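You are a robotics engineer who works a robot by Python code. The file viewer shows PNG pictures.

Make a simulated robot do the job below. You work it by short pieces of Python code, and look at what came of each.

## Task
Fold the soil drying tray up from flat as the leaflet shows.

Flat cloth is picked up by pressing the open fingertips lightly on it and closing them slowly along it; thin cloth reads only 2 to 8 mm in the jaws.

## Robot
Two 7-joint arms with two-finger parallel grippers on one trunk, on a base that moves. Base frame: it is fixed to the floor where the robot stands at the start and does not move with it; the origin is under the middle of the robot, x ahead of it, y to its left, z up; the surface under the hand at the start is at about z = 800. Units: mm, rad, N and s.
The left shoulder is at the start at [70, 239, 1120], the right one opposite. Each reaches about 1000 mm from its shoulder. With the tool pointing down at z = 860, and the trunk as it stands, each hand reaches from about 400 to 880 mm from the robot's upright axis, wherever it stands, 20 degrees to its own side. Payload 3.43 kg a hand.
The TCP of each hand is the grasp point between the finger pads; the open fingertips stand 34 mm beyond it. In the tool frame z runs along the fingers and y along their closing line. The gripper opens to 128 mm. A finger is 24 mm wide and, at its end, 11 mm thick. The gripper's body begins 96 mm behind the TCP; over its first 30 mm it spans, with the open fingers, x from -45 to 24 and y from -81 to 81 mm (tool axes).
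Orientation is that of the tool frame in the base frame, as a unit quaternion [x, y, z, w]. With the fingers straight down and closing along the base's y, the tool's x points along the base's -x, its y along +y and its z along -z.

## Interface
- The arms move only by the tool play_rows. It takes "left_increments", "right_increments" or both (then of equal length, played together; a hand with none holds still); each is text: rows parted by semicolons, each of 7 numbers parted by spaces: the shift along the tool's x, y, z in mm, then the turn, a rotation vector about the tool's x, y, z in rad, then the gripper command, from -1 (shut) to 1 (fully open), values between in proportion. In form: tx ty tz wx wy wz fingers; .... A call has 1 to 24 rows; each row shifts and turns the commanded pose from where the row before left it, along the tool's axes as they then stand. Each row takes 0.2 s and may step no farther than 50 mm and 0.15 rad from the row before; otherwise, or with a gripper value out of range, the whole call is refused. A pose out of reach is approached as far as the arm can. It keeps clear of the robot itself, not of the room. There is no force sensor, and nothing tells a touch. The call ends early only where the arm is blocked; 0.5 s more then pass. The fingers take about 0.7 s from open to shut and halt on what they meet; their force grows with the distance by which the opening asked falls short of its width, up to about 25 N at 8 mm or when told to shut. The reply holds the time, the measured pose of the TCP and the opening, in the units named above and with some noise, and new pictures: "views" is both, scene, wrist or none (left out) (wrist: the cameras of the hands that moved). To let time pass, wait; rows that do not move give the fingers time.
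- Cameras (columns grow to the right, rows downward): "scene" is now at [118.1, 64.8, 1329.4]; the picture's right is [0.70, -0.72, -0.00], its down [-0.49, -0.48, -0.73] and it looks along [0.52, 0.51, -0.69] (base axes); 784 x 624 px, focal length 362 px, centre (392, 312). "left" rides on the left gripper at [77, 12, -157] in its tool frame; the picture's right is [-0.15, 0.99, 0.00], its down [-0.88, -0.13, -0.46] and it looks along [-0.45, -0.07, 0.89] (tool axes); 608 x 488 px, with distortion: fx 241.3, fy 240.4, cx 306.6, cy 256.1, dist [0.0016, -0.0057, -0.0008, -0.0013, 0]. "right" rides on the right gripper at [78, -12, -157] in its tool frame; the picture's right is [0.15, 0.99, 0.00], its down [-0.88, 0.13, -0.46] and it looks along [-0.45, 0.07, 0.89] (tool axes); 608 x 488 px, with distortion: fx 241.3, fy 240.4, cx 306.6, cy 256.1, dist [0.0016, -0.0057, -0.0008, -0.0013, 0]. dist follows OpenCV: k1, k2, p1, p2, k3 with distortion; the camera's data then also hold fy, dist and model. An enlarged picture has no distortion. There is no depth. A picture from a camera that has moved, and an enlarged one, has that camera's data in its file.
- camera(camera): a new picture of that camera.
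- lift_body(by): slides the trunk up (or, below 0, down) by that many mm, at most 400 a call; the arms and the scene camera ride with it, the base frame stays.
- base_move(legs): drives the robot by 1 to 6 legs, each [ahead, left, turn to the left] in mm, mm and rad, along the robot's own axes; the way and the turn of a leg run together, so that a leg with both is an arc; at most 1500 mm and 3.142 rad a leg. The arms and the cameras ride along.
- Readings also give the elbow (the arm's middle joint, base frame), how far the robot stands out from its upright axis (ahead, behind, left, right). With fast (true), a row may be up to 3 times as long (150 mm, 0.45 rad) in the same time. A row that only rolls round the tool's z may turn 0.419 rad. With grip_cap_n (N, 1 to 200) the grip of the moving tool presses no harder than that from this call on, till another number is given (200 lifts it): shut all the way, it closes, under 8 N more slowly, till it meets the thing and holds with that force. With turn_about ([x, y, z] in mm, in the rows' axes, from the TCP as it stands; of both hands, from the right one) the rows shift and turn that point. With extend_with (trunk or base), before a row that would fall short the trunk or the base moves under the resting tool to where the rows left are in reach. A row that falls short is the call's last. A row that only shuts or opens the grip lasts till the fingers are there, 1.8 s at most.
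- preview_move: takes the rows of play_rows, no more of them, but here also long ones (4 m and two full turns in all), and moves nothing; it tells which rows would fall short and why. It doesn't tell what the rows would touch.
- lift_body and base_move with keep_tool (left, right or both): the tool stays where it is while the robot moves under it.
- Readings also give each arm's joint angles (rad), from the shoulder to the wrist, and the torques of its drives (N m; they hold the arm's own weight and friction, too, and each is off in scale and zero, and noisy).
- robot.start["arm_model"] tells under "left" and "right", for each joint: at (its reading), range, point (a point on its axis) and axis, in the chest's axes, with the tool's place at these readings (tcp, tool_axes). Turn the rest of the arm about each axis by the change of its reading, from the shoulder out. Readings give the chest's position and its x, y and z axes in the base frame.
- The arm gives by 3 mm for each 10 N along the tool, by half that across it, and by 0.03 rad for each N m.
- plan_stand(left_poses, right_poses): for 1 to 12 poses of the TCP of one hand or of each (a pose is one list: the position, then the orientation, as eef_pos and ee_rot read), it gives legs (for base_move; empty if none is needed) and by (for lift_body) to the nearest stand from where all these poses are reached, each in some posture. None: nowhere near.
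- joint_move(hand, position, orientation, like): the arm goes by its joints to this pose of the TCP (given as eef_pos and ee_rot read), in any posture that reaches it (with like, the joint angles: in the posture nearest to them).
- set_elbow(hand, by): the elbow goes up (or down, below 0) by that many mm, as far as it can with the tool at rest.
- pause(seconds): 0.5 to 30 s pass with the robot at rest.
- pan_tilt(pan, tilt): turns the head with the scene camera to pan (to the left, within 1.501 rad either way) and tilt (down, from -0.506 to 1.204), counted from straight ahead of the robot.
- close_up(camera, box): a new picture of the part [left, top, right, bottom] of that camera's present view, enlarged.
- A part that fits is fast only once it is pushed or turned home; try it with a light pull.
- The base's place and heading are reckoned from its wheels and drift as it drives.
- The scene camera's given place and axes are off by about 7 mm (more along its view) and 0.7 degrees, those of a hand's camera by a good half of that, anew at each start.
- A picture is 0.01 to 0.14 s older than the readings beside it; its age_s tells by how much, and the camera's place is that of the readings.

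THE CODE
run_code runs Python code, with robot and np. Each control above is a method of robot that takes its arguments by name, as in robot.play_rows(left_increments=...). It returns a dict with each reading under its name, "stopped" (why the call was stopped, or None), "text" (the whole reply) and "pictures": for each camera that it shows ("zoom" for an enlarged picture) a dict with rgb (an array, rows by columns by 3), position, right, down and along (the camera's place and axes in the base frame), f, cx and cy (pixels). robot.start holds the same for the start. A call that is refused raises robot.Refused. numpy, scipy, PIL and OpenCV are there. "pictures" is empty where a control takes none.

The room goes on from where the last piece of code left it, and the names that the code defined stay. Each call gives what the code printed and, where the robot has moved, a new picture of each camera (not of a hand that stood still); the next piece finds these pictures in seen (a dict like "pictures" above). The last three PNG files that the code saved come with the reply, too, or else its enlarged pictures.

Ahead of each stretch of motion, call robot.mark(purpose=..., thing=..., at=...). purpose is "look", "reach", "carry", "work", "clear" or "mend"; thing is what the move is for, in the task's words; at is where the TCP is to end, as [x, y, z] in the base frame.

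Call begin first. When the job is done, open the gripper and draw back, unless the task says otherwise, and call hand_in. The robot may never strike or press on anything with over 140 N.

Request:
begin()

```text
The code runs in /workdir/runs/start0.
clock: 0.0
left_eef_pos: [429.9, 504.7, 1063.5]
left_ee_rot: [0.0, 1.0, 0.0, 0.0]
left_finger_gap: 128.0
left_joint angles: [1.792, 1.408, -1.283, 1.988, 1.824, -2.012, 0.642]
left_joint torques: [12.67, -5.5, 7.19, -1.98, -0.16, 0.06, 0.04]
left_elbow: [168.1, 656.8, 1152.1]
right_eef_pos: [520.0, 37.8, 1141.2]
right_ee_rot: [0.0, 1.0, -0.001, -0.001]
right_finger_gap: 128.0
right_joint angles: [1.806, 0.136, -1.157, 1.597, -1.306, 1.997, -1.574]
right_joint torques: [26.86, 0.44, 9.93, -0.47, 0.13, -0.31, -0.26]
right_elbow: [480.4, -268.1, 1233.4]
trunk travel left (down, up): [-600.0, 340.0]
robot x, y, heading: [-0.0, 2.5, -0.007]
stands out: [584.0, 299.0, 734.0, 338.0]
chest position: [3.3, 2.2, 1119.1]
chest axes: [[1.0, 0.0, -0.0035], [0.0, 1.0, -0.0021], [0.0035, 0.0021, 1.0]]
head pan, tilt: [0.773, 0.754]
at 0 s; pictures: scene, right, left
```

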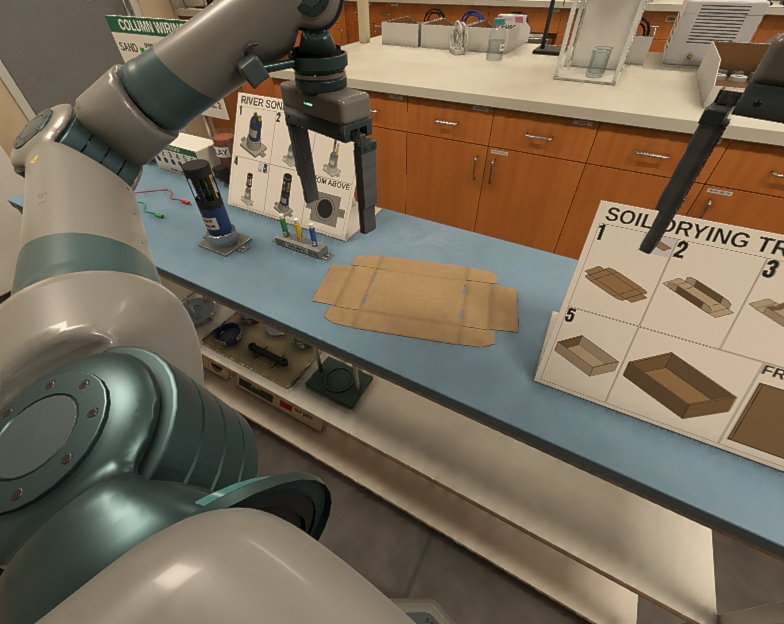

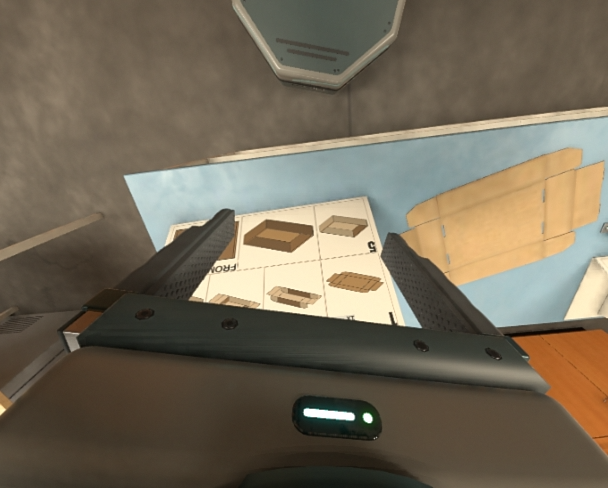

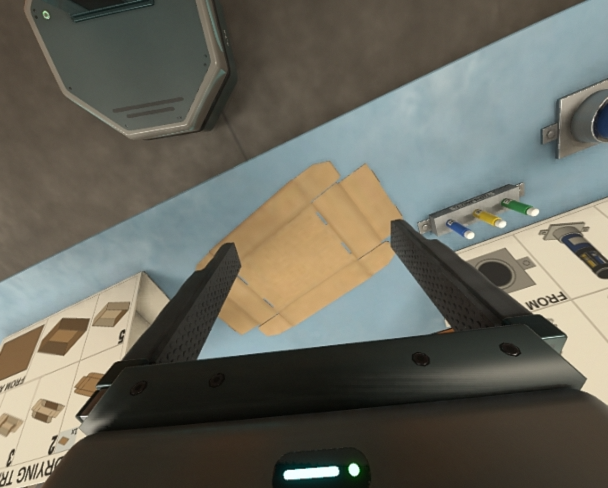

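```python
from PIL import Image
print(robot.start.keys())
print(robot.start["arm_model"])
r=robot.close_up(camera="scene", box=[300,230,540,370]); Image.fromarray(r['pictures']['zoom']['rgb']).save('a.png'); zb=r['pictures']['zoom']
print({k:v for k,v in zb.items() if k!='rgb'}, zb['rgb'].shape)
r=robot.close_up(camera="scene", box=[530,190,784,470]); Image.fromarray(r['pictures']['zoom']['rgb']).save('b.png')
r=robot.close_up(camera="right", box=[150,180,420,340]); Image.fromarray(r['pictures']['zoom']['rgb']).rotate(180).save('c.png')
```

```text
dict_keys(['stopped', 'text', 'clock', 'left_eef_pos', 'left_ee_rot', 'left_finger_gap', 'left_joint angles', 'left_joint torques', 'left_elbow', 'right_eef_pos', 'right_ee_rot', 'right_finger_gap', 'right_joint angles', 'right_joint torques', 'right_elbow', 'trunk travel left (down, up)', 'robot x, y, heading', 'stands out', 'chest position', 'chest axes', 'head pan, tilt', 'pictures', 'arm_model'])
{'left': {'at': [1.79245, 1.40848, -1.28317, 1.98793, 1.82352, -2.01271, 0.64193], 'range': [[-1.15192, 2.96706], [-0.40143, 2.56563], [-2.56563, 2.56563], [0.03491, 2.51327], [-2.86234, 2.86234], [-2.00713, 2.00713], [-3.00197, 3.00197]], 'point': [[66.1, 161.0, 0.9], [66.1, 237.1, 1.1], [86.3, 363.9, 6.0], [161.6, 654.7, 33.3], [255.4, 623.7, 87.3], [420.5, 499.6, 185.7], [420.9, 499.8, 130.7]], 'axis': [[0.0, -1.0, -0.0021], [-0.2232, -0.002, 0.9748], [-0.1575, -0.9868, -0.0381], [0.487, -0.044, -0.8723], [-0.7216, 0.5424, -0.4303], [-0.5982, -0.8013, -0.0068], [-0.0064, -0.0038, 1.0]], 'slides': [False, False, False, False, False, False, False], 'tcp': [422.1, 500.5, -50.2], 'tool_axes': [[-1.0, -0.0007, -0.0064], [-0.0007, 1.0, 0.0038], [0.0064, 0.0038, -1.0]]}, 'right': {'at': [1.80589, 0.13579, -1.15785, 1.59628, -1.30533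, 1.99578, -1.57499], 'range': [[-1.15192, 2.96706], [-0.40143, 2.56563], [-2.56563, 2.56563], [0.03491, 2.51327], [-2.86234, 2.86234], [-2.00713, 2.00713], [-3.00197, 3.00197]], 'point': [[66.1, -165.6, 0.2], [66.1, -241.8, 0.1], [189.8, -259.2, 30.1], [479.4, -270.4, 114.0], [510.9, -176.1, 166.7], [511.1, 32.2, 261.7], [511.5, 32.3, 206.7]], 'axis': [[0.0, -1.0, -0.0021], [0.2363, 0.002, -0.9717], [0.9627, -0.1359, 0.2338], [-0.2692, -0.3994, 0.8764], [0.0011, 0.9098, 0.415], [-1.0, 0.0039, -0.0059], [0.0059, 0.0029, -1.0]], 'slides': [False, False, False, False, False, False, False], 'tcp': [512.5, 32.9, 25.7], 'tool_axes': [[-1.0, -0.0004, -0.0059], [-0.0004, 1.0, 0.0029], [0.0059, 0.0029, -1.0]]}}
{'position': array([ 118.1,   64.8, 1329.4]), 'right': array([ 0.6989, -0.7152, -0.001 ]), 'down': array([-0.4919, -0.4797, -0.7266]), 'along': array([ 0.5192,  0.5083, -0.6871]), 'f': 1184.1, 'cx': 300.5, 'cy': 351.2, 'age_s': 0.086} (624, 784, 3)
at 0 s; pictures: a.png, b.png, c.png
```

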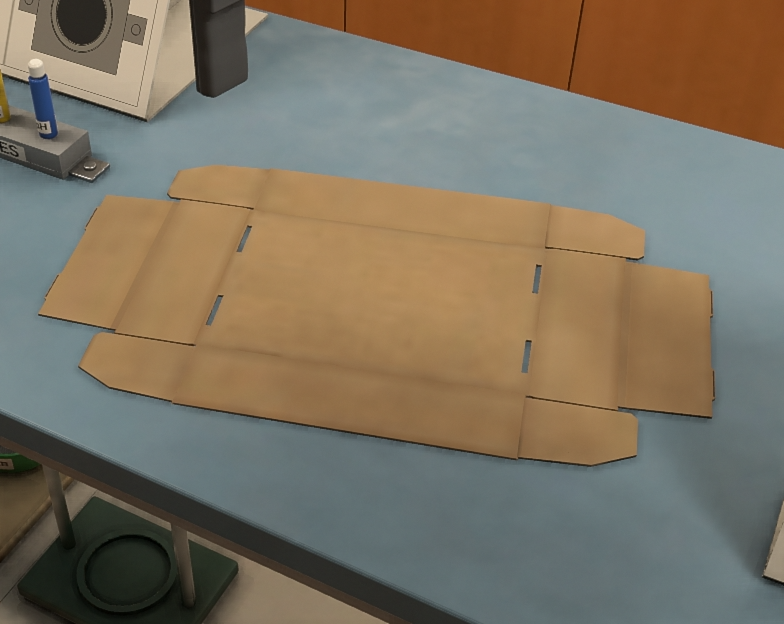

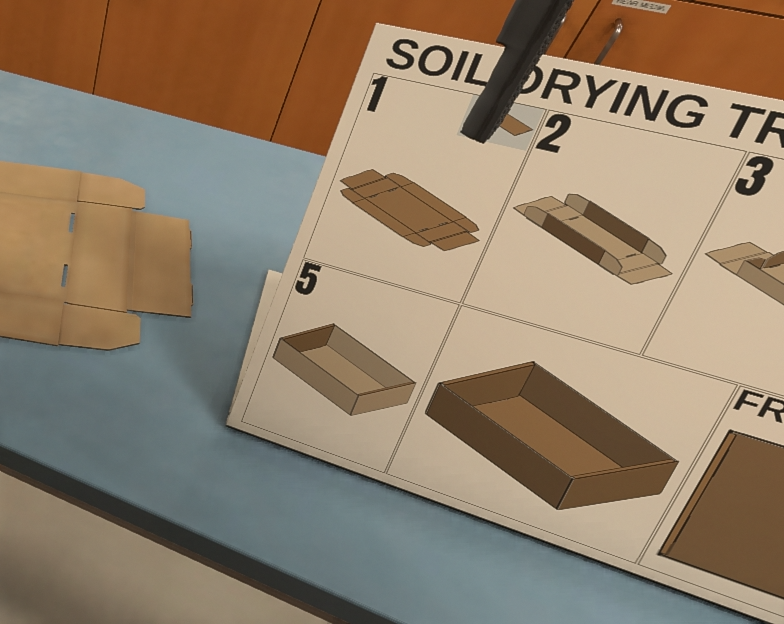

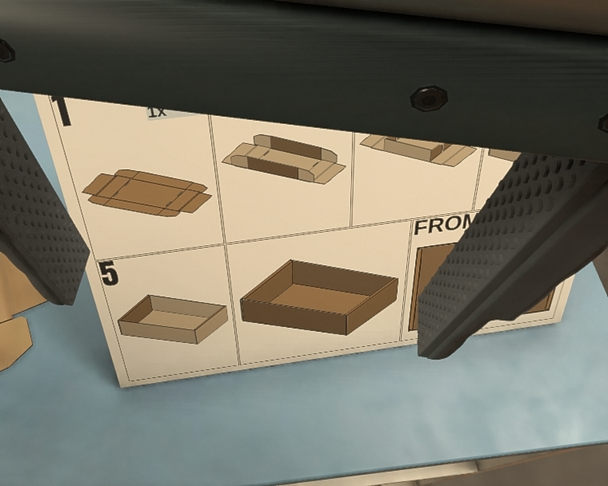

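```python
S0=robot.start['pictures']
robot.mark(purpose="look", thing="leaflet", at=[520,38,1141])
r=robot.pan_tilt(pan=0.2, tilt=0.70)
print(r['text'])
Image.fromarray(r['pictures']['scene']['rgb']).save('a.png')
```

```text
clock: 1.4
left_eef_pos: [429.6, 504.5, 1063.2]
left_ee_rot: [0.0, 1.0, -0.001, -0.001]
left_finger_gap: 128.0
left_joint angles: [1.792, 1.408, -1.283, 1.988, 1.826, -2.012, 0.642]
left_joint torques: [12.65, -5.48, 7.45, -1.94, -0.17, 0.1, 0.06]
left_elbow: [165.3, 657.8, 1149.7]
right_eef_pos: [519.8, 37.7, 1141.3]
right_ee_rot: [0.0, 1.0, -0.001, -0.001]
right_finger_gap: 128.0
right_joint angles: [1.806, 0.136, -1.157, 1.595, -1.304, 1.997, -1.574]
right_joint torques: [26.08, 0.33, 10.78, -0.26, 0.21, -0.37, -0.07]
right_elbow: [482.1, -266.6, 1232.8]
trunk travel left (down, up): [-600.0, 340.0]
robot x, y, heading: [-0.0, 2.5, -0.007]
stands out: [584.0, 299.0, 734.0, 338.0]
chest position: [3.3, 2.2, 1119.1]
chest axes: [[1.0, 0.0, -0.0035], [0.0, 1.0, -0.0021], [0.0035, 0.0021, 1.0]]
head pan, tilt: [0.199, 0.702]
at 1 s; pictures: scene, a.png
```

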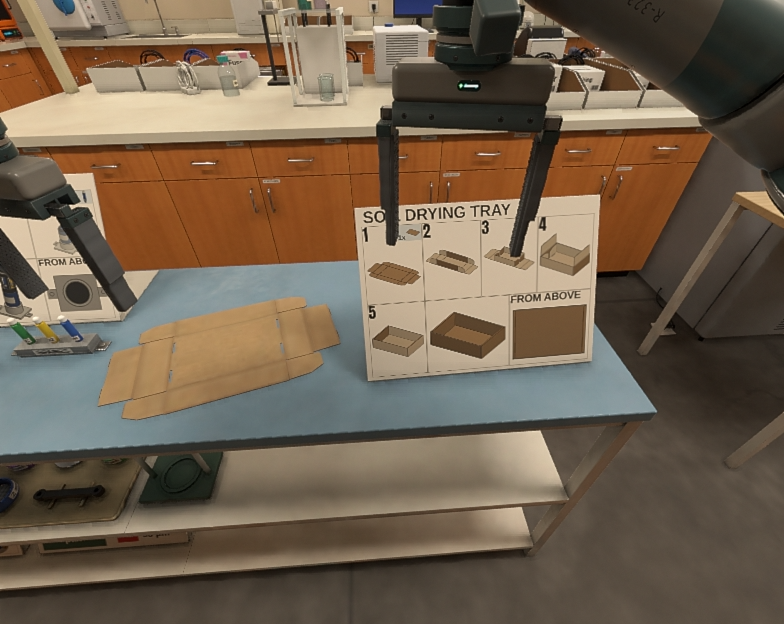

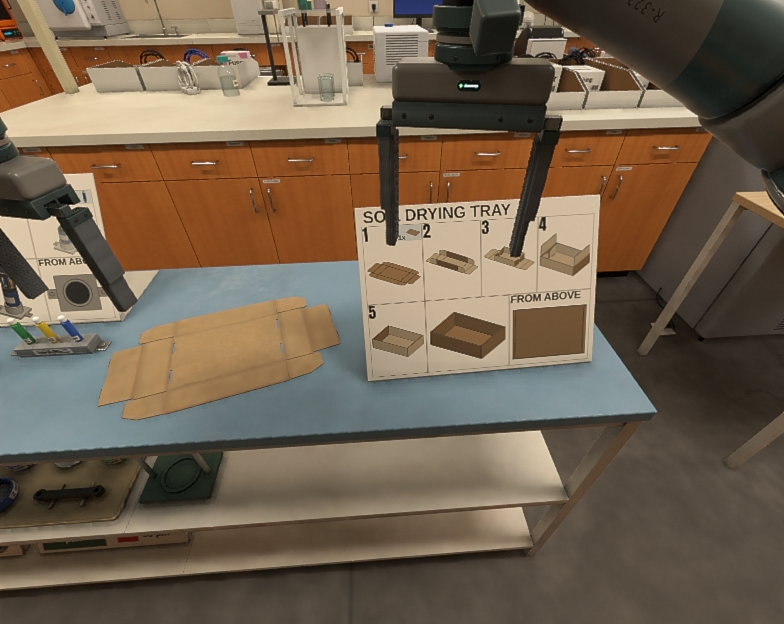

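```python
def zoom(cam, box, name=None):
    r=robot.close_up(camera=cam, box=list(box)); p=r['pictures']['zoom']
    if name: Image.fromarray(p['rgb']).save(name)
    return p
S1=seen['scene']
z1=zoom('scene',[415,205,605,310],'a.png')
z2=zoom('scene',[360,280,605,385],'b.png')
z3=zoom('scene',[90,280,350,430],'c.png')
```

```text
at 1 s; pictures: a.png, b.png, c.png
```

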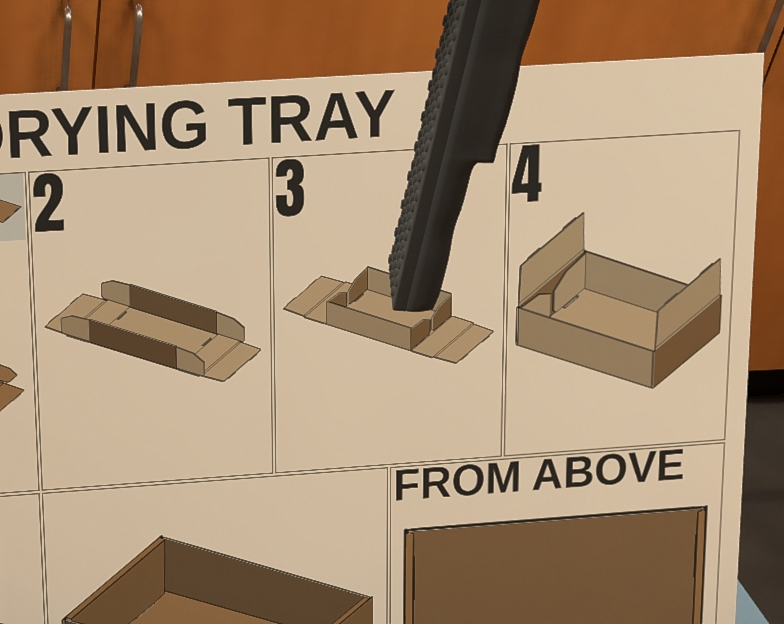

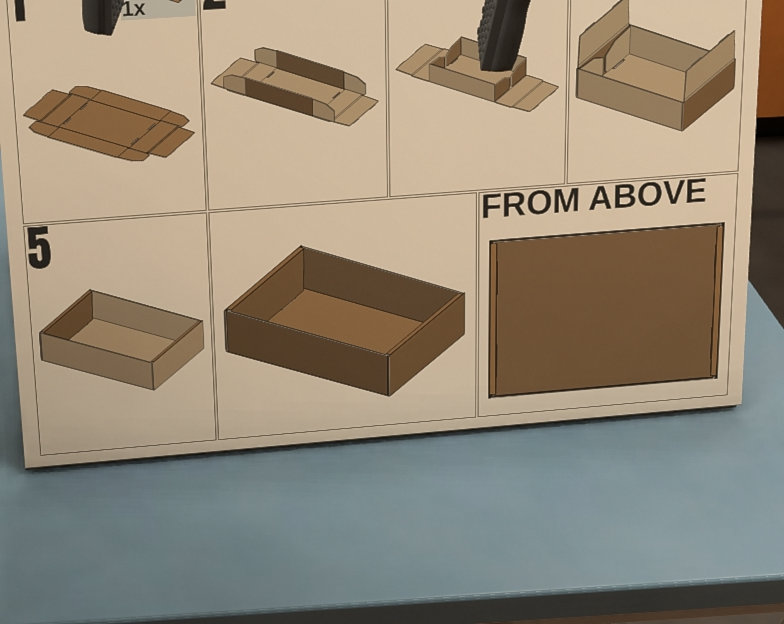

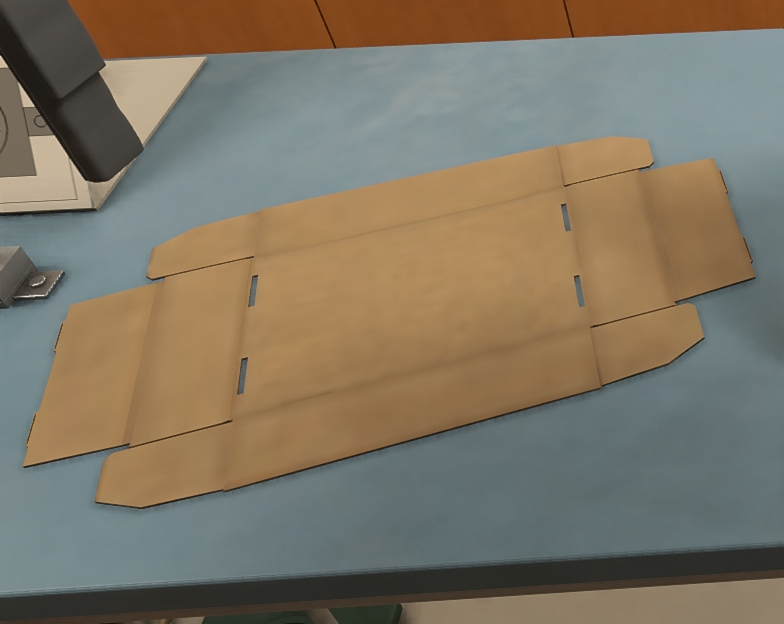

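```python
import cv2
def ray(p,u,v):
    if 'dist' in p and p.get('dist') is not None:
        K=np.array([[p['f'],0,p['cx']],[0,p.get('fy',p['f']),p['cy']],[0,0,1]])
        x,y=cv2.undistortPoints(np.array([[[u,v]]],float),K,np.array(p['dist'],float))[0,0]
    else:
        x=(u-p['cx'])/p['f']; y=(v-p['cy'])/p['f']
    d=x*np.array(p['right'])+y*np.array(p['down'])+np.array(p['along'])
    return np.array(p['position'],float), d/np.linalg.norm(d)
def onz(p,u,v,z):
    o,d=ray(p,u,v); return o+d*(z-o[2])/d[2]
def proj(p,P):
    P=np.atleast_2d(np.array(P,float))-np.array(p['position'])
    x=P@np.array(p['right']);y=P@np.array(p['down']);z=P@np.array(p['along'])
    x=x/z;y=y/z
    if p.get('dist') is not None:
        k1,k2,p1,p2,k3=p['dist']; r2=x*x+y*y; s=1+k1*r2+k2*r2*r2+k3*r2**3
        x,y=x*s+2*p1*x*y+p2*(r2+2*x*x), y*s+p1*(r2+2*y*y)+2*p2*x*y
    return np.stack([p['cx']+p['f']*x,p['cy']+p.get('fy',p['f'])*y],1)
def tri(obs):
    A=np.zeros((3,3));b=np.zeros(3)
    rs=[ray(p,u,v) for p,u,v in obs]
    for o,d in rs:
        M=np.eye(3)-np.outer(d,d);A+=M;b+=M@o
    X=np.linalg.solve(A,b)
    return X,[np.linalg.norm(np.cross(X-o,d)) for o,d in rs]
zl=zoom('left',[185,150,415,345],'a.png')
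zr=zoom('right',[395,130,608,300],'b.png')
for z in (zl,zr): print({k:v for k,v in z.items() if k!='rgb'})
```

```text
{'position': array([ 352.6,  516.7, 1220.9]), 'right': array([ 0.1446,  0.9895, -0.0013]), 'down': array([ 0.8814, -0.1282,  0.4547]), 'along': array([ 0.4498, -0.0669, -0.8906]), 'f': 599.0, 'cx': 319.7, 'cy': 264.2, 'age_s': 0.1}
{'position': array([ 441.9,   26.9, 1298.9]), 'right': array([-0.1479,  0.989 , -0.0023]), 'down': array([0.8815, 0.1329, 0.4532]), 'along': array([ 0.4485,  0.065 , -0.8914]), 'f': 667.7, 'cx': -245.0, 'cy': 358.9, 'age_s': 0.109}
at 1 s; pictures: a.png, b.png
```

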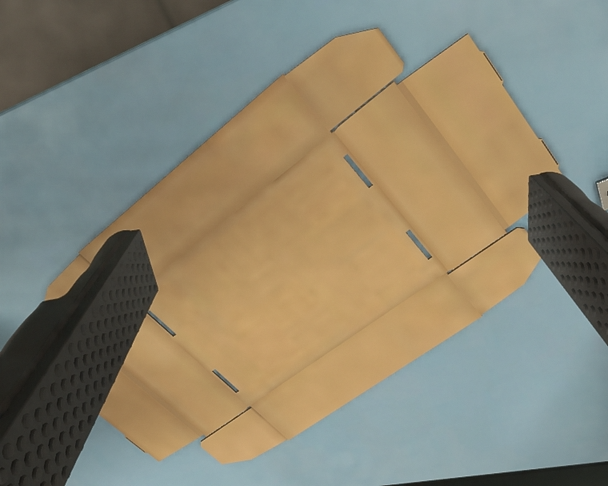

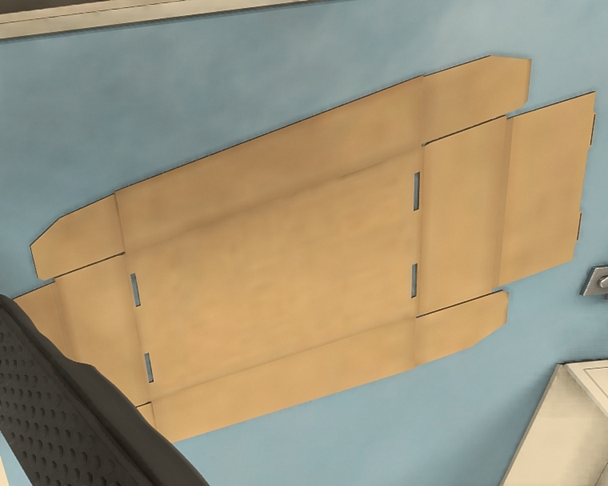

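```python
pts={'LN':[(z3,242,376),(zb,214,310),(zl,357.5,171),(zr,416.5,191)],
'LF':[(z3,253,290),(zb,244,238),(zl,418,244),(zr,414,280)],
'RN':[(z3,578,291),(zb,527,356),(zr,136,289)],
'RF':[(z3,565,217),(zb,537,279),(zl,225,381),(zr,149,367)]}
for k,o in pts.items():
    X,e=tri(o);print(k,X.round(1),np.round(e,1))
    for p,u,v in o: print('    ',onz(p,u,v,802).round(1))
def ortho(p,x0,x1,y0,y1,z,s=2):
    xs=np.arange(x1,x0,-1/s);ys=np.arange(y1,y0,-1/s)
    X,Y=np.meshgrid(xs,ys,indexing='ij')
    uv=proj(p,np.stack([X.ravel(),Y.ravel(),np.full(X.size,z)],1)).astype(np.float32)
    im=cv2.remap(p['rgb'],uv[:,0].reshape(X.shape),uv[:,1].reshape(X.shape),cv2.INTER_CUBIC)
    return im
def grid(im,x0,x1,y0,y1,s,st=50):
    im=im.copy()
    for x in range(int(np.ceil(x0/st)*st),int(x1),st):
        r=int((x1-x)*s);cv2.line(im,(0,r),(im.shape[1],r),(255,255,255),1);cv2.putText(im,str(x),(2,r-2),0,0.4,(255,0,0),1)
    for y in range(int(np.ceil(y0/st)*st),int(y1),st):
        c=int((y1-y)*s);cv2.line(im,(c,0),(c,im.shape[0]),(255,255,255),1);cv2.putText(im,str(y),(c+2,12),0,0.4,(255,0,0),1)
    return im
Image.fromarray(grid(ortho(S1,200,1000,-500,900,800,0.9),200,1000,-500,900,0.9,100)).save('a.png')
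Image.fromarray(grid(ortho(S0['scene'],200,1000,-200,1200,800,0.9),200,1000,-200,1200,0.9,100)).save('b.png')
```

```text
LN [489.8 517.1 809.1] [7.1 8.3 6.2 8.9]
     [492.6 514.1 802. ]
     [504.8 524.8 802. ]
     [492.8 523.4 802. ]
     [481.5 525.7 802. ]
LF [553.2 555.  811.8] [7.2 9.  6.8 9.1]
     [559.7 555.2 802. ]
     [573.2 567.2 802. ]
     [557.8 562.8 802. ]
     [546.  564.8 802. ]
RN [573.2 322.6 842.3] [5.9 3.5 2.6]
     [602.3 340.7 802. ]
     [615.4 347.2 802. ]
     [585.6 352.2 802. ]
RF [658.2 382.3 812.3] [ 7.5 10.2  7.6 12. ]
     [669.6 381.4 802. ]
     [683.1 388.5 802. ]
     [665.5 386.9 802. ]
     [650.2 391.  802. ]
at 1 s; pictures: a.png, b.png
```

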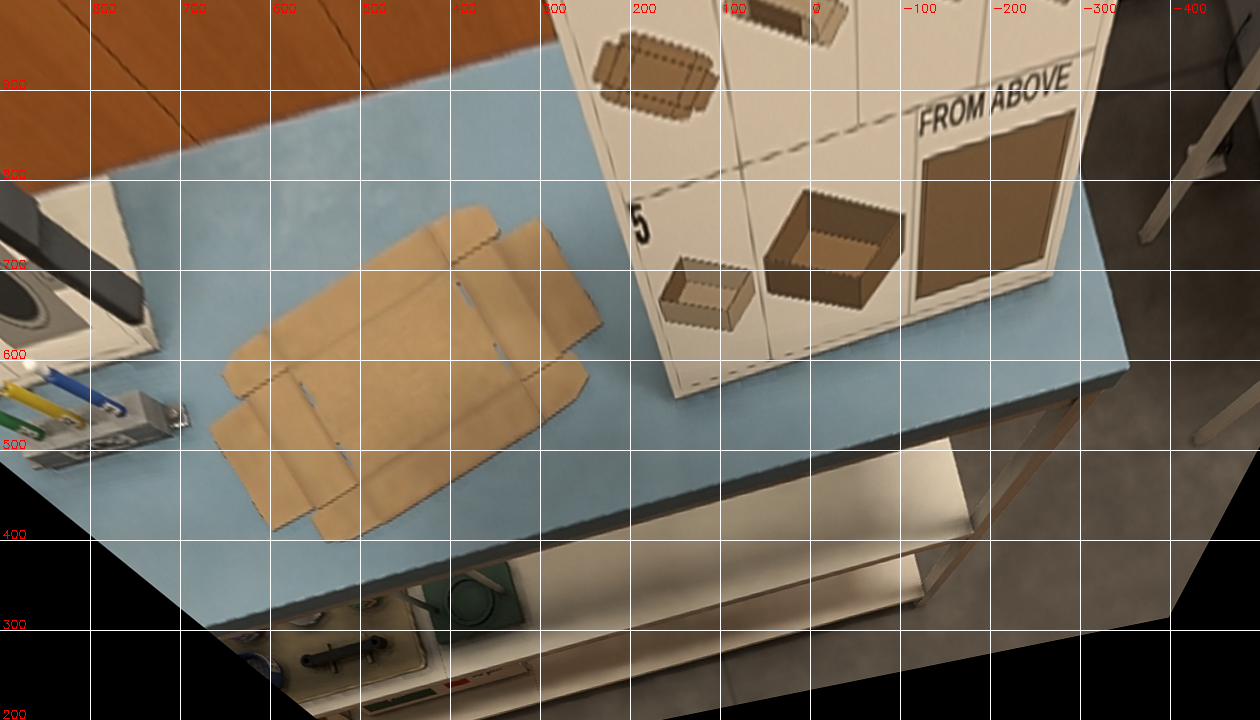

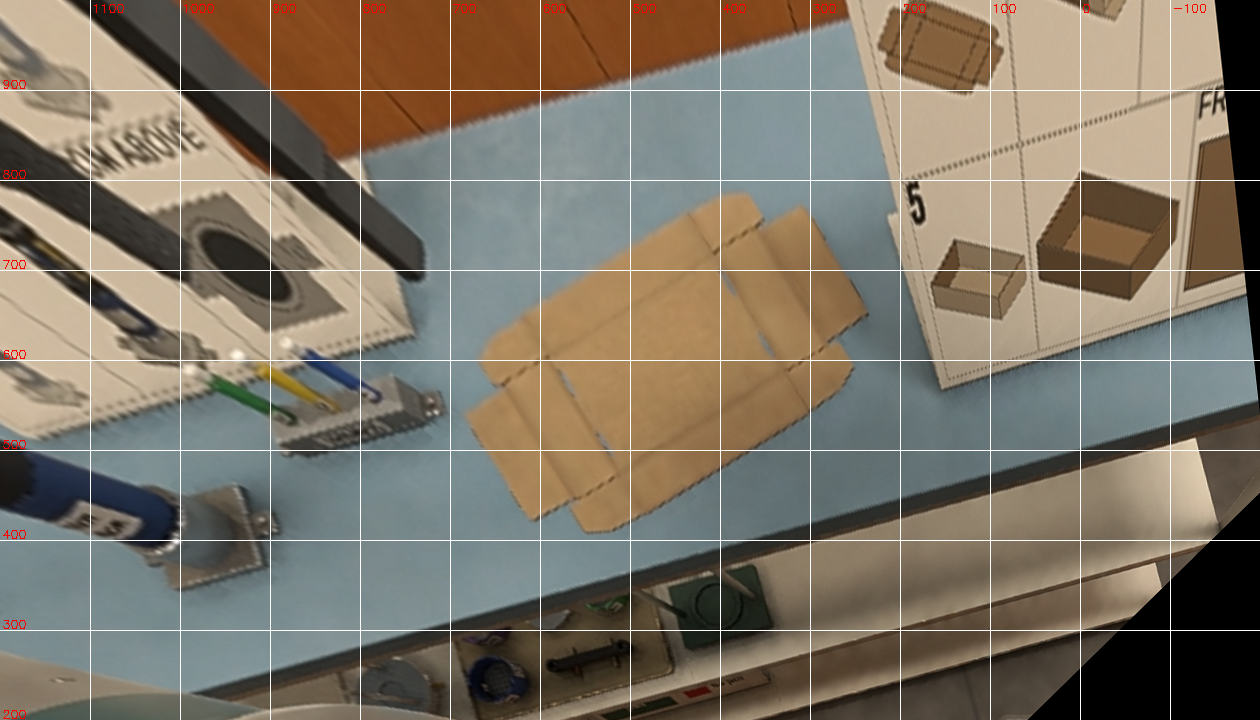

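```python
za=zoom('scene',[90,335,200,425],'a.png')
zc=zoom('scene',[245,290,355,380],'b.png')
zd=zoom('left',[285,155,385,235],'c.png')
```

```text
at 1 s; pictures: a.png, b.png, c.png
```

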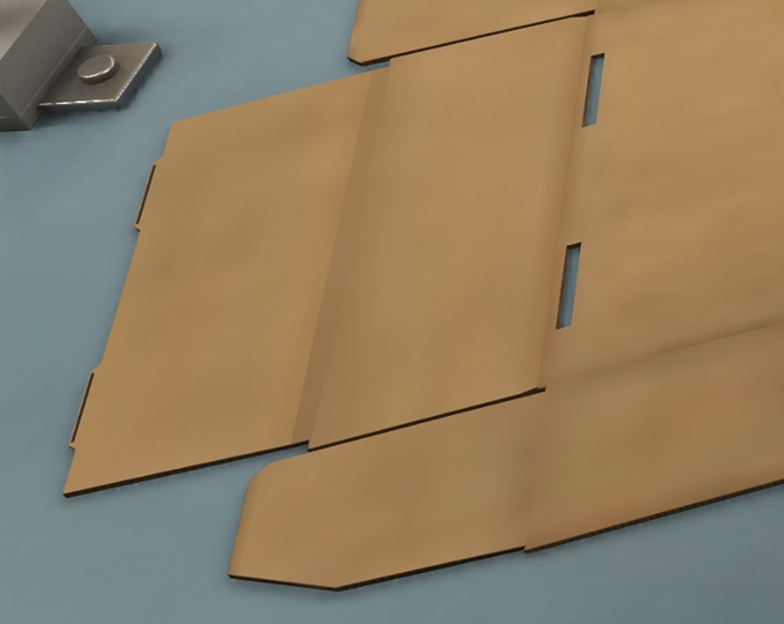

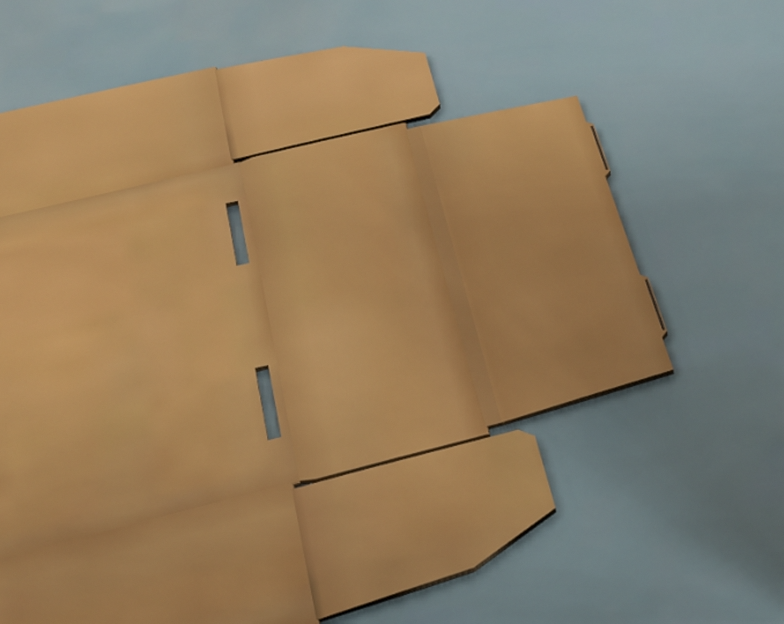

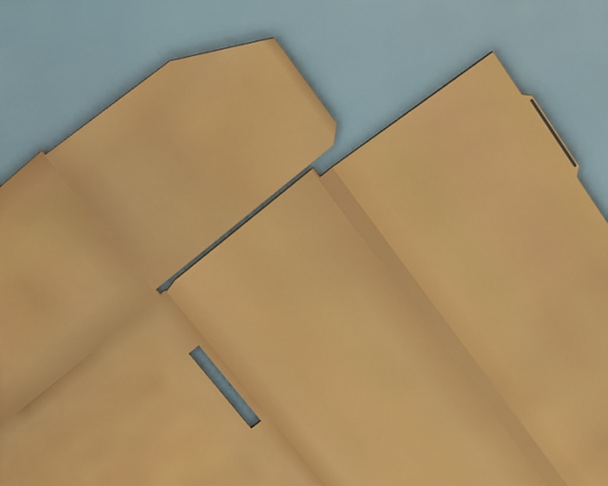

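```python
def ortho2(p,c,ang,z,ru=260,rv=160,s=2.5):
    # image right = -u (robot right), image up = +v (away)
    v=np.array([np.cos(ang),np.sin(ang)]);u=np.array([-np.sin(ang),np.cos(ang)])
    vs=np.arange(rv,-rv,-1/s);us=np.arange(ru,-ru,-1/s)
    V,U=np.meshgrid(vs,us,indexing='ij')
    P=np.stack([c[0]+V*v[0]+U*u[0],c[1]+V*v[1]+U*u[1],np.full(V.shape,z)],-1).reshape(-1,3)
    uv=proj(p,P).astype(np.float32)
    im=cv2.remap(p['rgb'],uv[:,0].reshape(V.shape),uv[:,1].reshape(V.shape),cv2.INTER_CUBIC)
    for a in range(-250,251,50):
        cc=int(round((ru-a)*s));cv2.line(im,(cc,0),(cc,10),(255,0,0),1);cv2.putText(im,str(a),(cc+2,20),0,0.4,(255,0,0),1)
        rr=int(round((rv-a)*s));cv2.line(im,(0,rr),(10,rr),(255,0,0),1);cv2.putText(im,str(a),(12,rr),0,0.4,(255,0,0),1)
    return im
Image.fromarray(ortho2(z3,(581,448),0.56,802)).save('a.png')
Image.fromarray(ortho2(zl,(579,455),0.56,802)).save('b.png')
Image.fromarray(ortho2(zr,(566,458),0.56,802)).save('c.png')
```

```text
at 1 s; pictures: a.png, b.png, c.png
```

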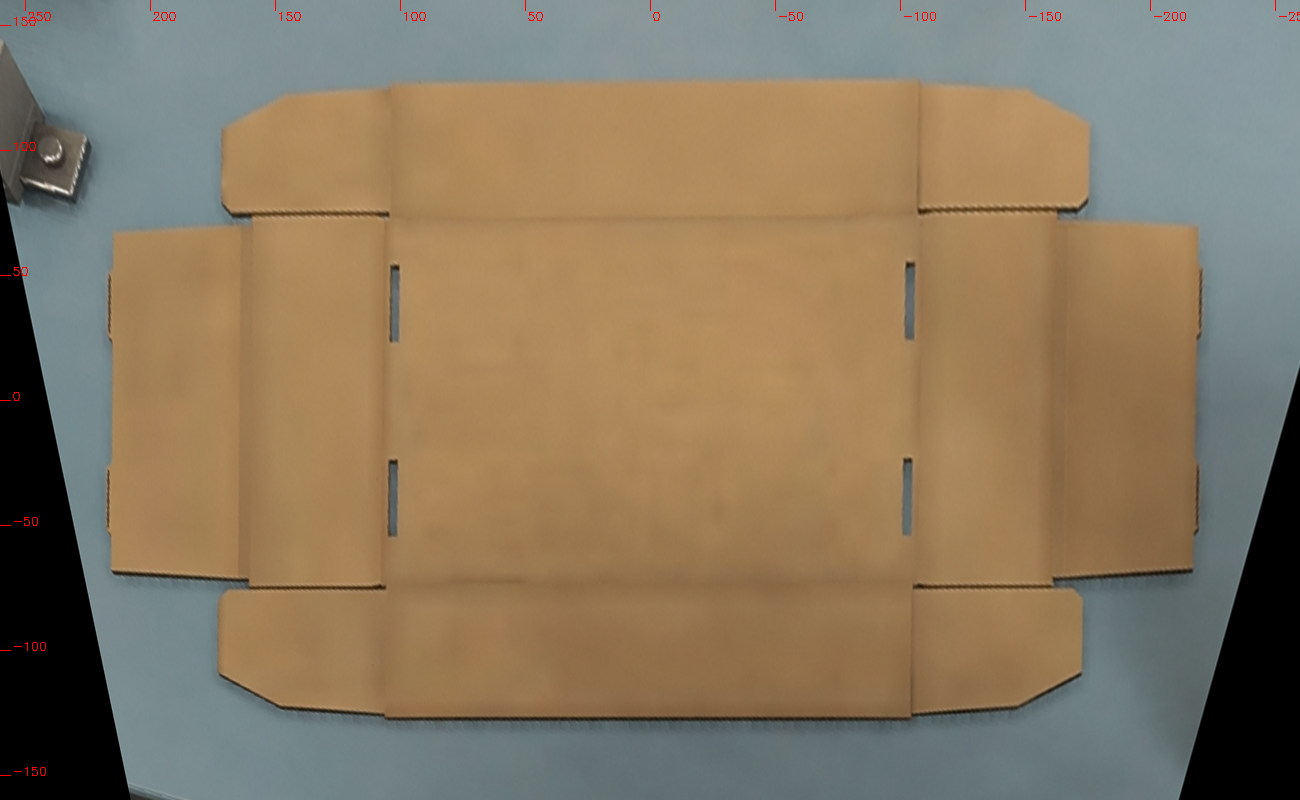

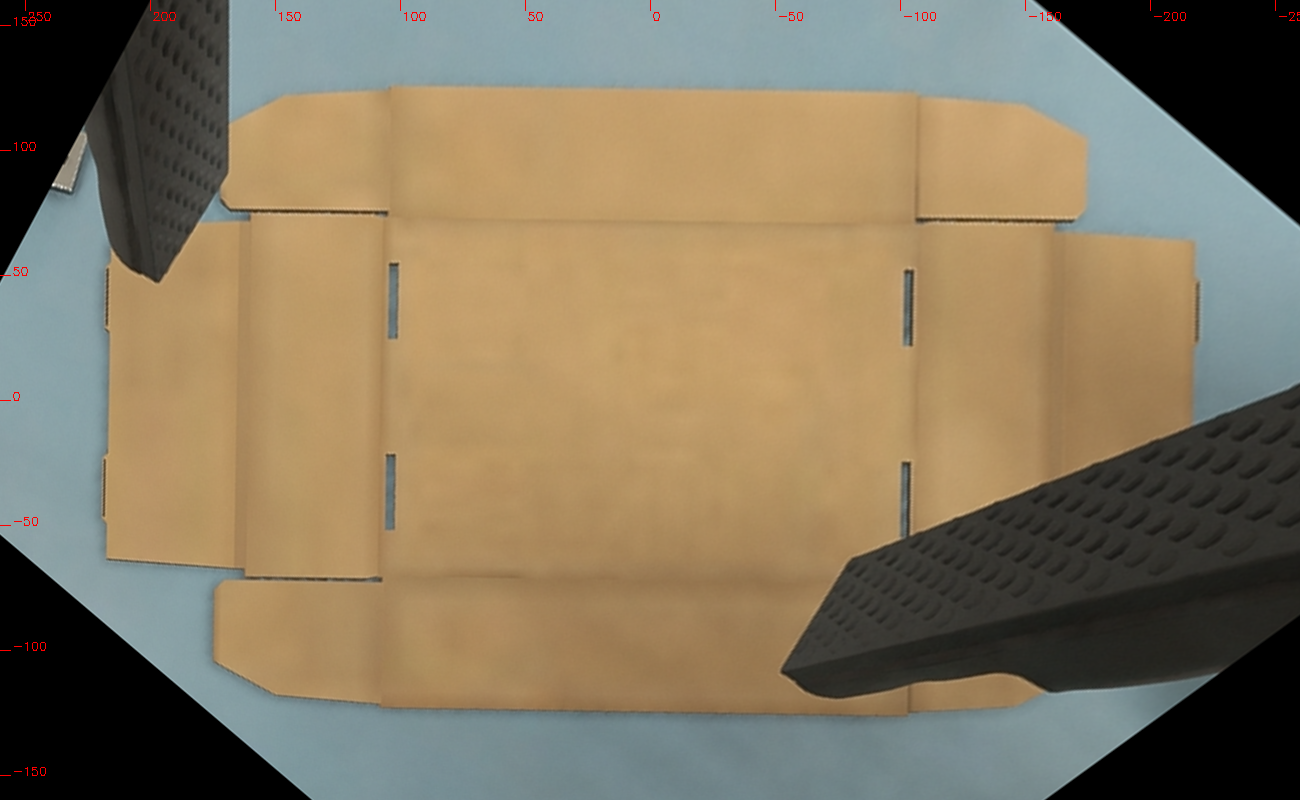

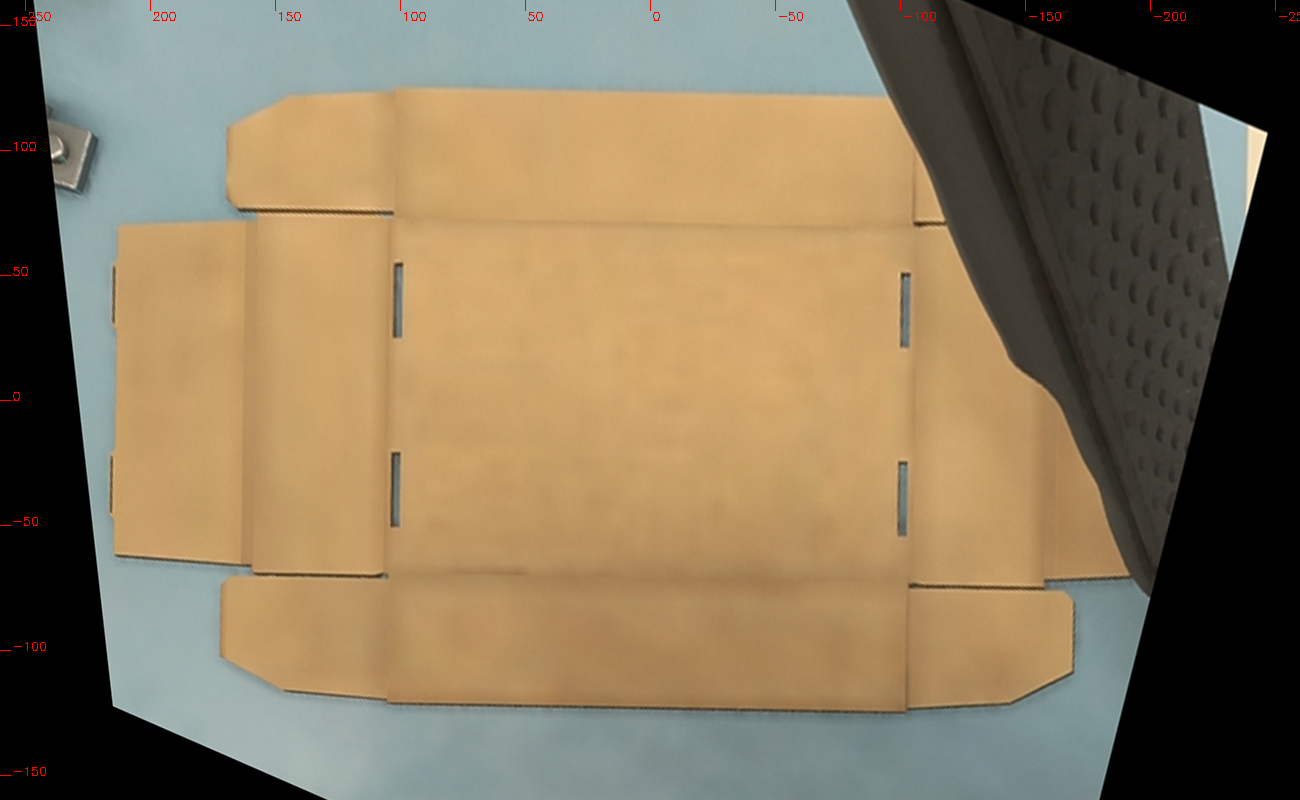

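```python
L0=S0['left'];R0=S0['right']
print({k:v for k,v in L0.items() if k!='rgb'})
print('base',tri([(L0,131,137),(R0,281,79)]),tri([(L0,200,129),(R0,337,88)]))
for z in (0,150,300): print(z,onz(L0,131,137,z).round(),onz(L0,200,129,z).round(),onz(L0,229,68,z).round())
# leaflet
A=onz(S1,368,381,800);B=onz(S1,592,362,800);print('leaflet foot',A,B)
n=(B-A)/np.linalg.norm(B-A)
o,d=ray(S1,355,209);T=o+d*((A-o)@n)/(d@n);print('top left',T)
o,d=ray(S1,600,195);T2=o+d*((B-o)@n)/(d@n);print('top right',T2)
print('tri',tri([(S1,368,381),(L0,142,272),(R0,368,197)]))
zf=zoom('left',[180,210,280,290],'a.png')
zg=zoom('scene',[60,230,170,320],'b.png')
zh=zoom('scene',[345,180,455,270],'c.png')
```

```text
{'position': array([ 352.7,  516.8, 1221.1]), 'right': array([ 1.447e-01,  9.895e-01, -2.000e-04]), 'down': array([ 0.8809, -0.1287,  0.4555]), 'along': array([ 0.4507, -0.0661, -0.8902]), 'f': 241.3, 'cx': 306.6, 'cy': 256.1, 'fy': 240.4, 'dist': array([ 0.0016, -0.0057, -0.0008, -0.0013,  0.    ]), 'model': 'radial', 'age_s': 0.114}
base (array([283.7372944 , -86.00781958, 286.50135513]), [np.float64(6.5506966691993584), np.float64(6.550696669199466)]) (array([276.64411944, 118.5955721 , 187.11940568]), [np.float64(5.009739538162082), np.float64(5.009739538162107)])
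0 [ 254. -273.    0.] [269.  48.   0.] [ 74. 240.   0.]
150 [ 266. -176.  150.] [279. 105. 150.] [108. 274. 150.]
300 [278. -79. 300.] [289. 163. 300.] [143. 308. 300.]
leaflet foot [556.90565987 148.85578905 800.        ] [ 689.68425451 -269.49931232  800.        ]
top left [2180.55370451  664.17329053  365.36138917]
top right [ 840.3674902  -221.67508787 1071.85401382]
tri (array([544.09608645, 157.11821469, 812.19354847]), [np.float64(11.686180865804262), np.float64(5.395250852855573), np.float64(11.117211264544952)])
at 1 s; pictures: a.png, b.png, c.png
```

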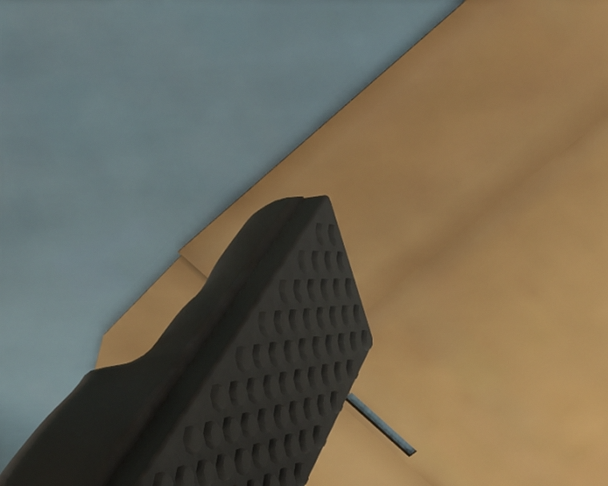

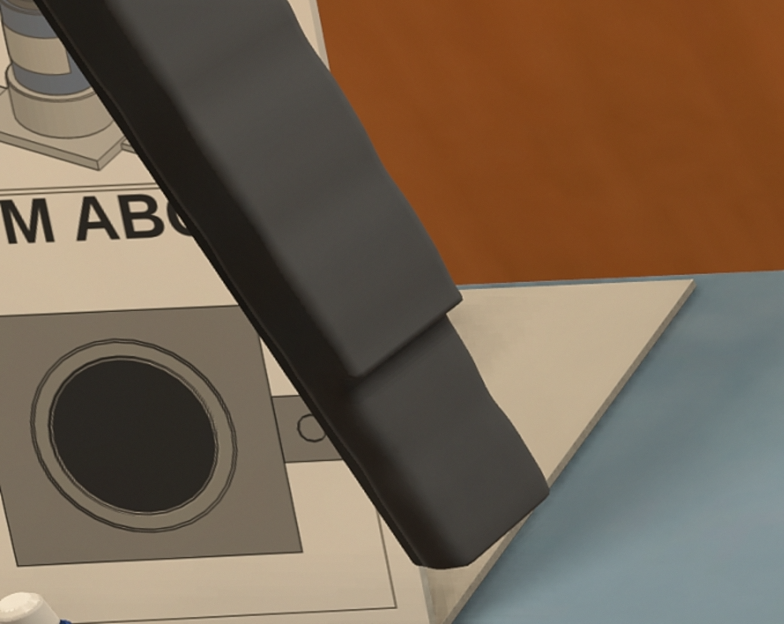

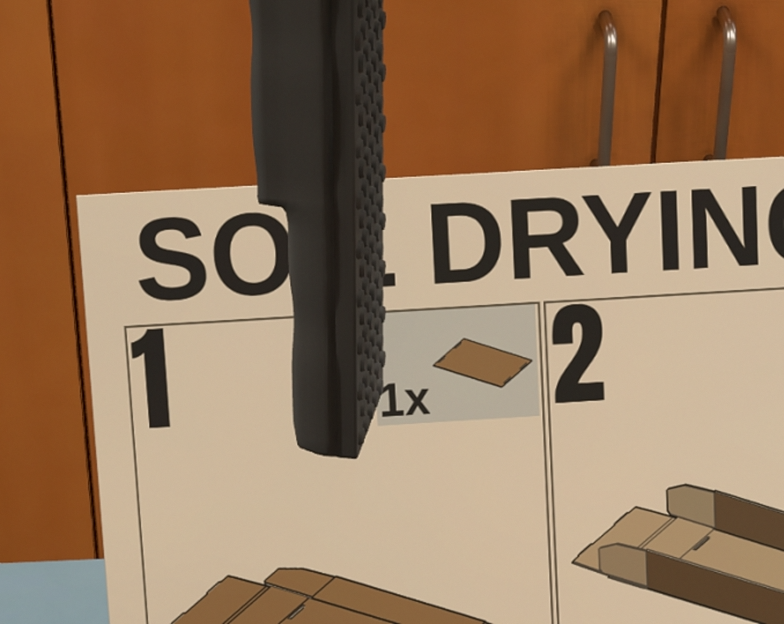

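```python
robot.mark(purpose="reach", thing="soil drying tray", at=[520,485,1141])
r=robot.base_move(legs=[[104,229,0.407]])
r=robot.pan_tilt(pan=0.0,tilt=0.85)
print(r['text'])
```

```text
clock: 5.0
left_eef_pos: [239.8, 872.5, 1063.3]
left_ee_rot: [-0.208, 0.978, 0.0, -0.001]
left_finger_gap: 128.0
left_joint angles: [1.792, 1.408, -1.283, 1.986, 1.824, -2.012, 0.641]
left_joint torques: [12.6, -5.76, 7.5, -2.01, -0.17, 0.11, 0.04]
left_elbow: [-62.4, 905.0, 1150.4]
right_eef_pos: [513.6, 483.4, 1141.2]
right_ee_rot: [-0.209, 0.978, -0.001, -0.001]
right_finger_gap: 128.0
right_joint angles: [1.806, 0.136, -1.157, 1.595, -1.304, 1.997, -1.574]
right_joint torques: [26.61, 0.41, 10.44, 0.07, 0.24, -0.22, -0.22]
right_elbow: [606.3, 190.1, 1232.1]
trunk travel left (down, up): [-600.0, 340.0]
robot x, y, heading: [59.1, 237.4, 0.421]
stands out: [584.0, 299.0, 734.0, 338.0]
chest position: [56.7, 240.0, 1118.9]
chest axes: [[0.913, 0.4078, -0.0035], [-0.4079, 0.913, -0.0021], [0.0024, 0.0033, 1.0]]
head pan, tilt: [0.0, 0.852]
at 5 s; pictures: scene, right, left
```

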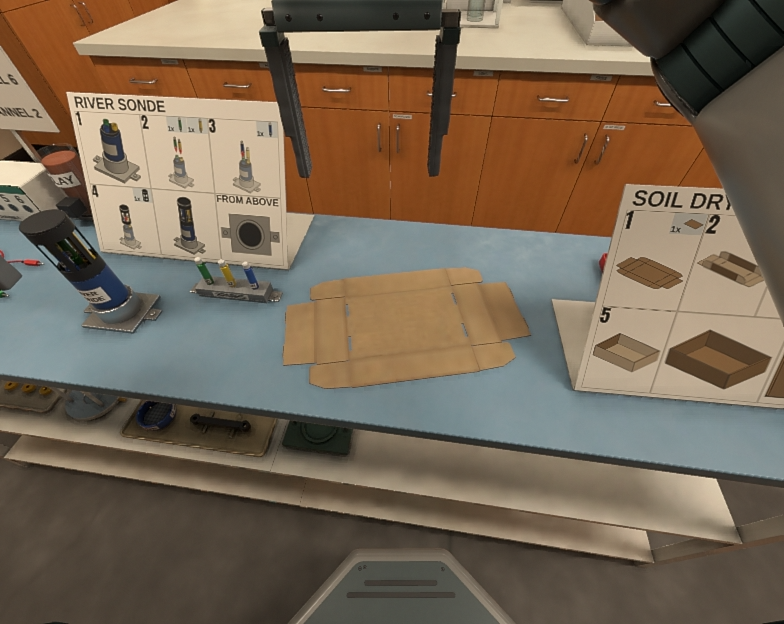

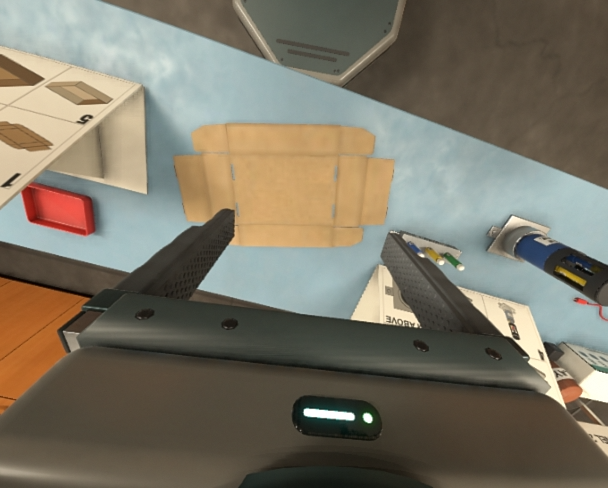

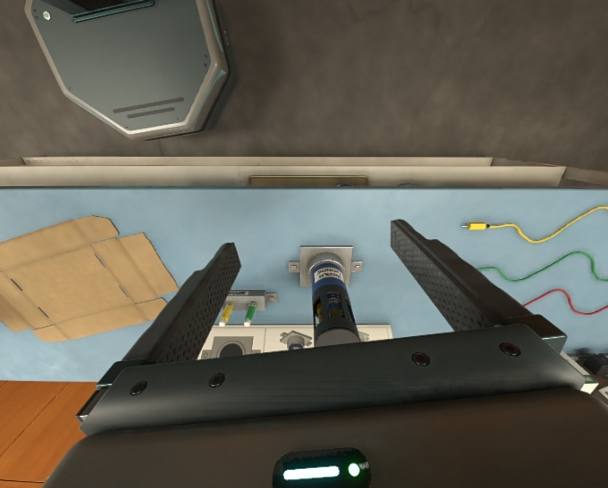

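```python
from scipy.optimize import least_squares
from scipy.spatial.transform import Rotation as Rot
from scipy.ndimage import map_coordinates
S2=dict(seen)
zs2=zoom('scene',[270,255,540,400]); zr2=zoom('right',[165,110,405,260]); zl2=zoom('left',[0,200,190,350])
TH=1.5
def corr(p,c):
    q=dict(p);R=np.stack([p['right'],p['down'],p['along']],1).astype(float)
    U,_,Vt=np.linalg.svd(R);R=U@Vt
    q['position']=np.array(p['position'])+R@c[:3]
    R2=R@Rot.from_rotvec(c[3:6]).as_matrix()
    q['right'],q['down'],q['along']=R2.T
    return q
def B2W(pose,P):
    P=np.atleast_2d(np.array(P,float));x,y,a,z=pose
    return np.stack([x-P[:,0]*np.sin(a)+P[:,1]*np.cos(a),y+P[:,0]*np.cos(a)+P[:,1]*np.sin(a),z+P[:,2]],1)
# quadrant segments (p0,p1,outward normal); each has an offset parameter
SEG=[((5,125),(100,125),(0,1)),((110,123.4),(143,122.1),(0.04,1)),((149,120.4),(170,109.1),(0.474,0.88)),((172,105),(172,81),(1,0)),
     ((175,70.3),(212,68.7),(0.044,1)),((215.5,66),(215.5,56),(1,0)),((215.5,21),(215.5,2),(1,0)),
     ((101,27),(101,51),(1,0)),((104.5,27),(104.5,51),(-1,0))]
SIDX=[0,1,2,3,4,5,5,6,7]
def samples():
    out=[]
    for k,(p0,p1,n) in enumerate(SEG):
        p0=np.array(p0,float);p1=np.array(p1,float);n=np.array(n,float);n/=np.linalg.norm(n)
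        m=max(2,int(np.linalg.norm(p1-p0)/5))
        for su in(1,-1):
            for sv in(1,-1):
                s=np.array([su,sv])
                for t in np.linspace(0,1,m): out.append((*( (p0+(p1-p0)*t)*s),*(n*s),SIDX[k]))
    return np.array(out)
SM=samples()
def find_edges(p,pose,off,rng=6.0,slots=False):
    im=p['rgb'].astype(float);f=(im[...,2]-im[...,0])/(im.sum(2)+30)
    res=[]
    for i,(u,v,nu,nv,k) in enumerate(SM):
        if k>=6: continue
        ts=np.arange(-rng,rng,0.1)+off[int(k)]
        P=B2W(pose,np.stack([u+nu*ts,v+nv*ts,np.full(len(ts),TH)],1));uv=proj(p,P)
        if uv.min()<2 or uv[:,0].max()>im.shape[1]-3 or uv[:,1].max()>im.shape[0]-3: continue
        g=map_coordinates(f,[uv[:,1]-0.5,uv[:,0]-0.5],order=1)
        if g[:5].mean()>-0.12 or g[-5:].mean()<0.02: continue
        b=map_coordinates(im[...,2],[uv[:,1]-0.5,uv[:,0]-0.5],order=1)
        r=map_coordinates(im[...,0],[uv[:,1]-0.5,uv[:,0]-0.5],order=1)
        if r[:5].mean()<100 or b[-5:].mean()<80: continue
        th=(g[:5].mean()+g[-5:].mean())/2
        j=np.argmax(g>th)
        if j<1: continue
        nw=B2W(pose,[[u+nu,v+nv,0]])[0]-B2W(pose,[[u,v,0]])[0]
        facing=(p['position']-P[j])@nw>0
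        res.append((i,uv[j,0],uv[j,1],0 if facing else TH))
    return np.array(res)
for nm,p,uvs in(('s',zs2,None),('r',zr2,None),('l',zl2,None)):
    Image.fromarray(ortho2(p,(578,455),0.55,802,s=1.6)).save({'s':'a','r':'b','l':'c'}[nm]+'.png')
```

```text
at 5 s; pictures: a.png, b.png, c.png
```

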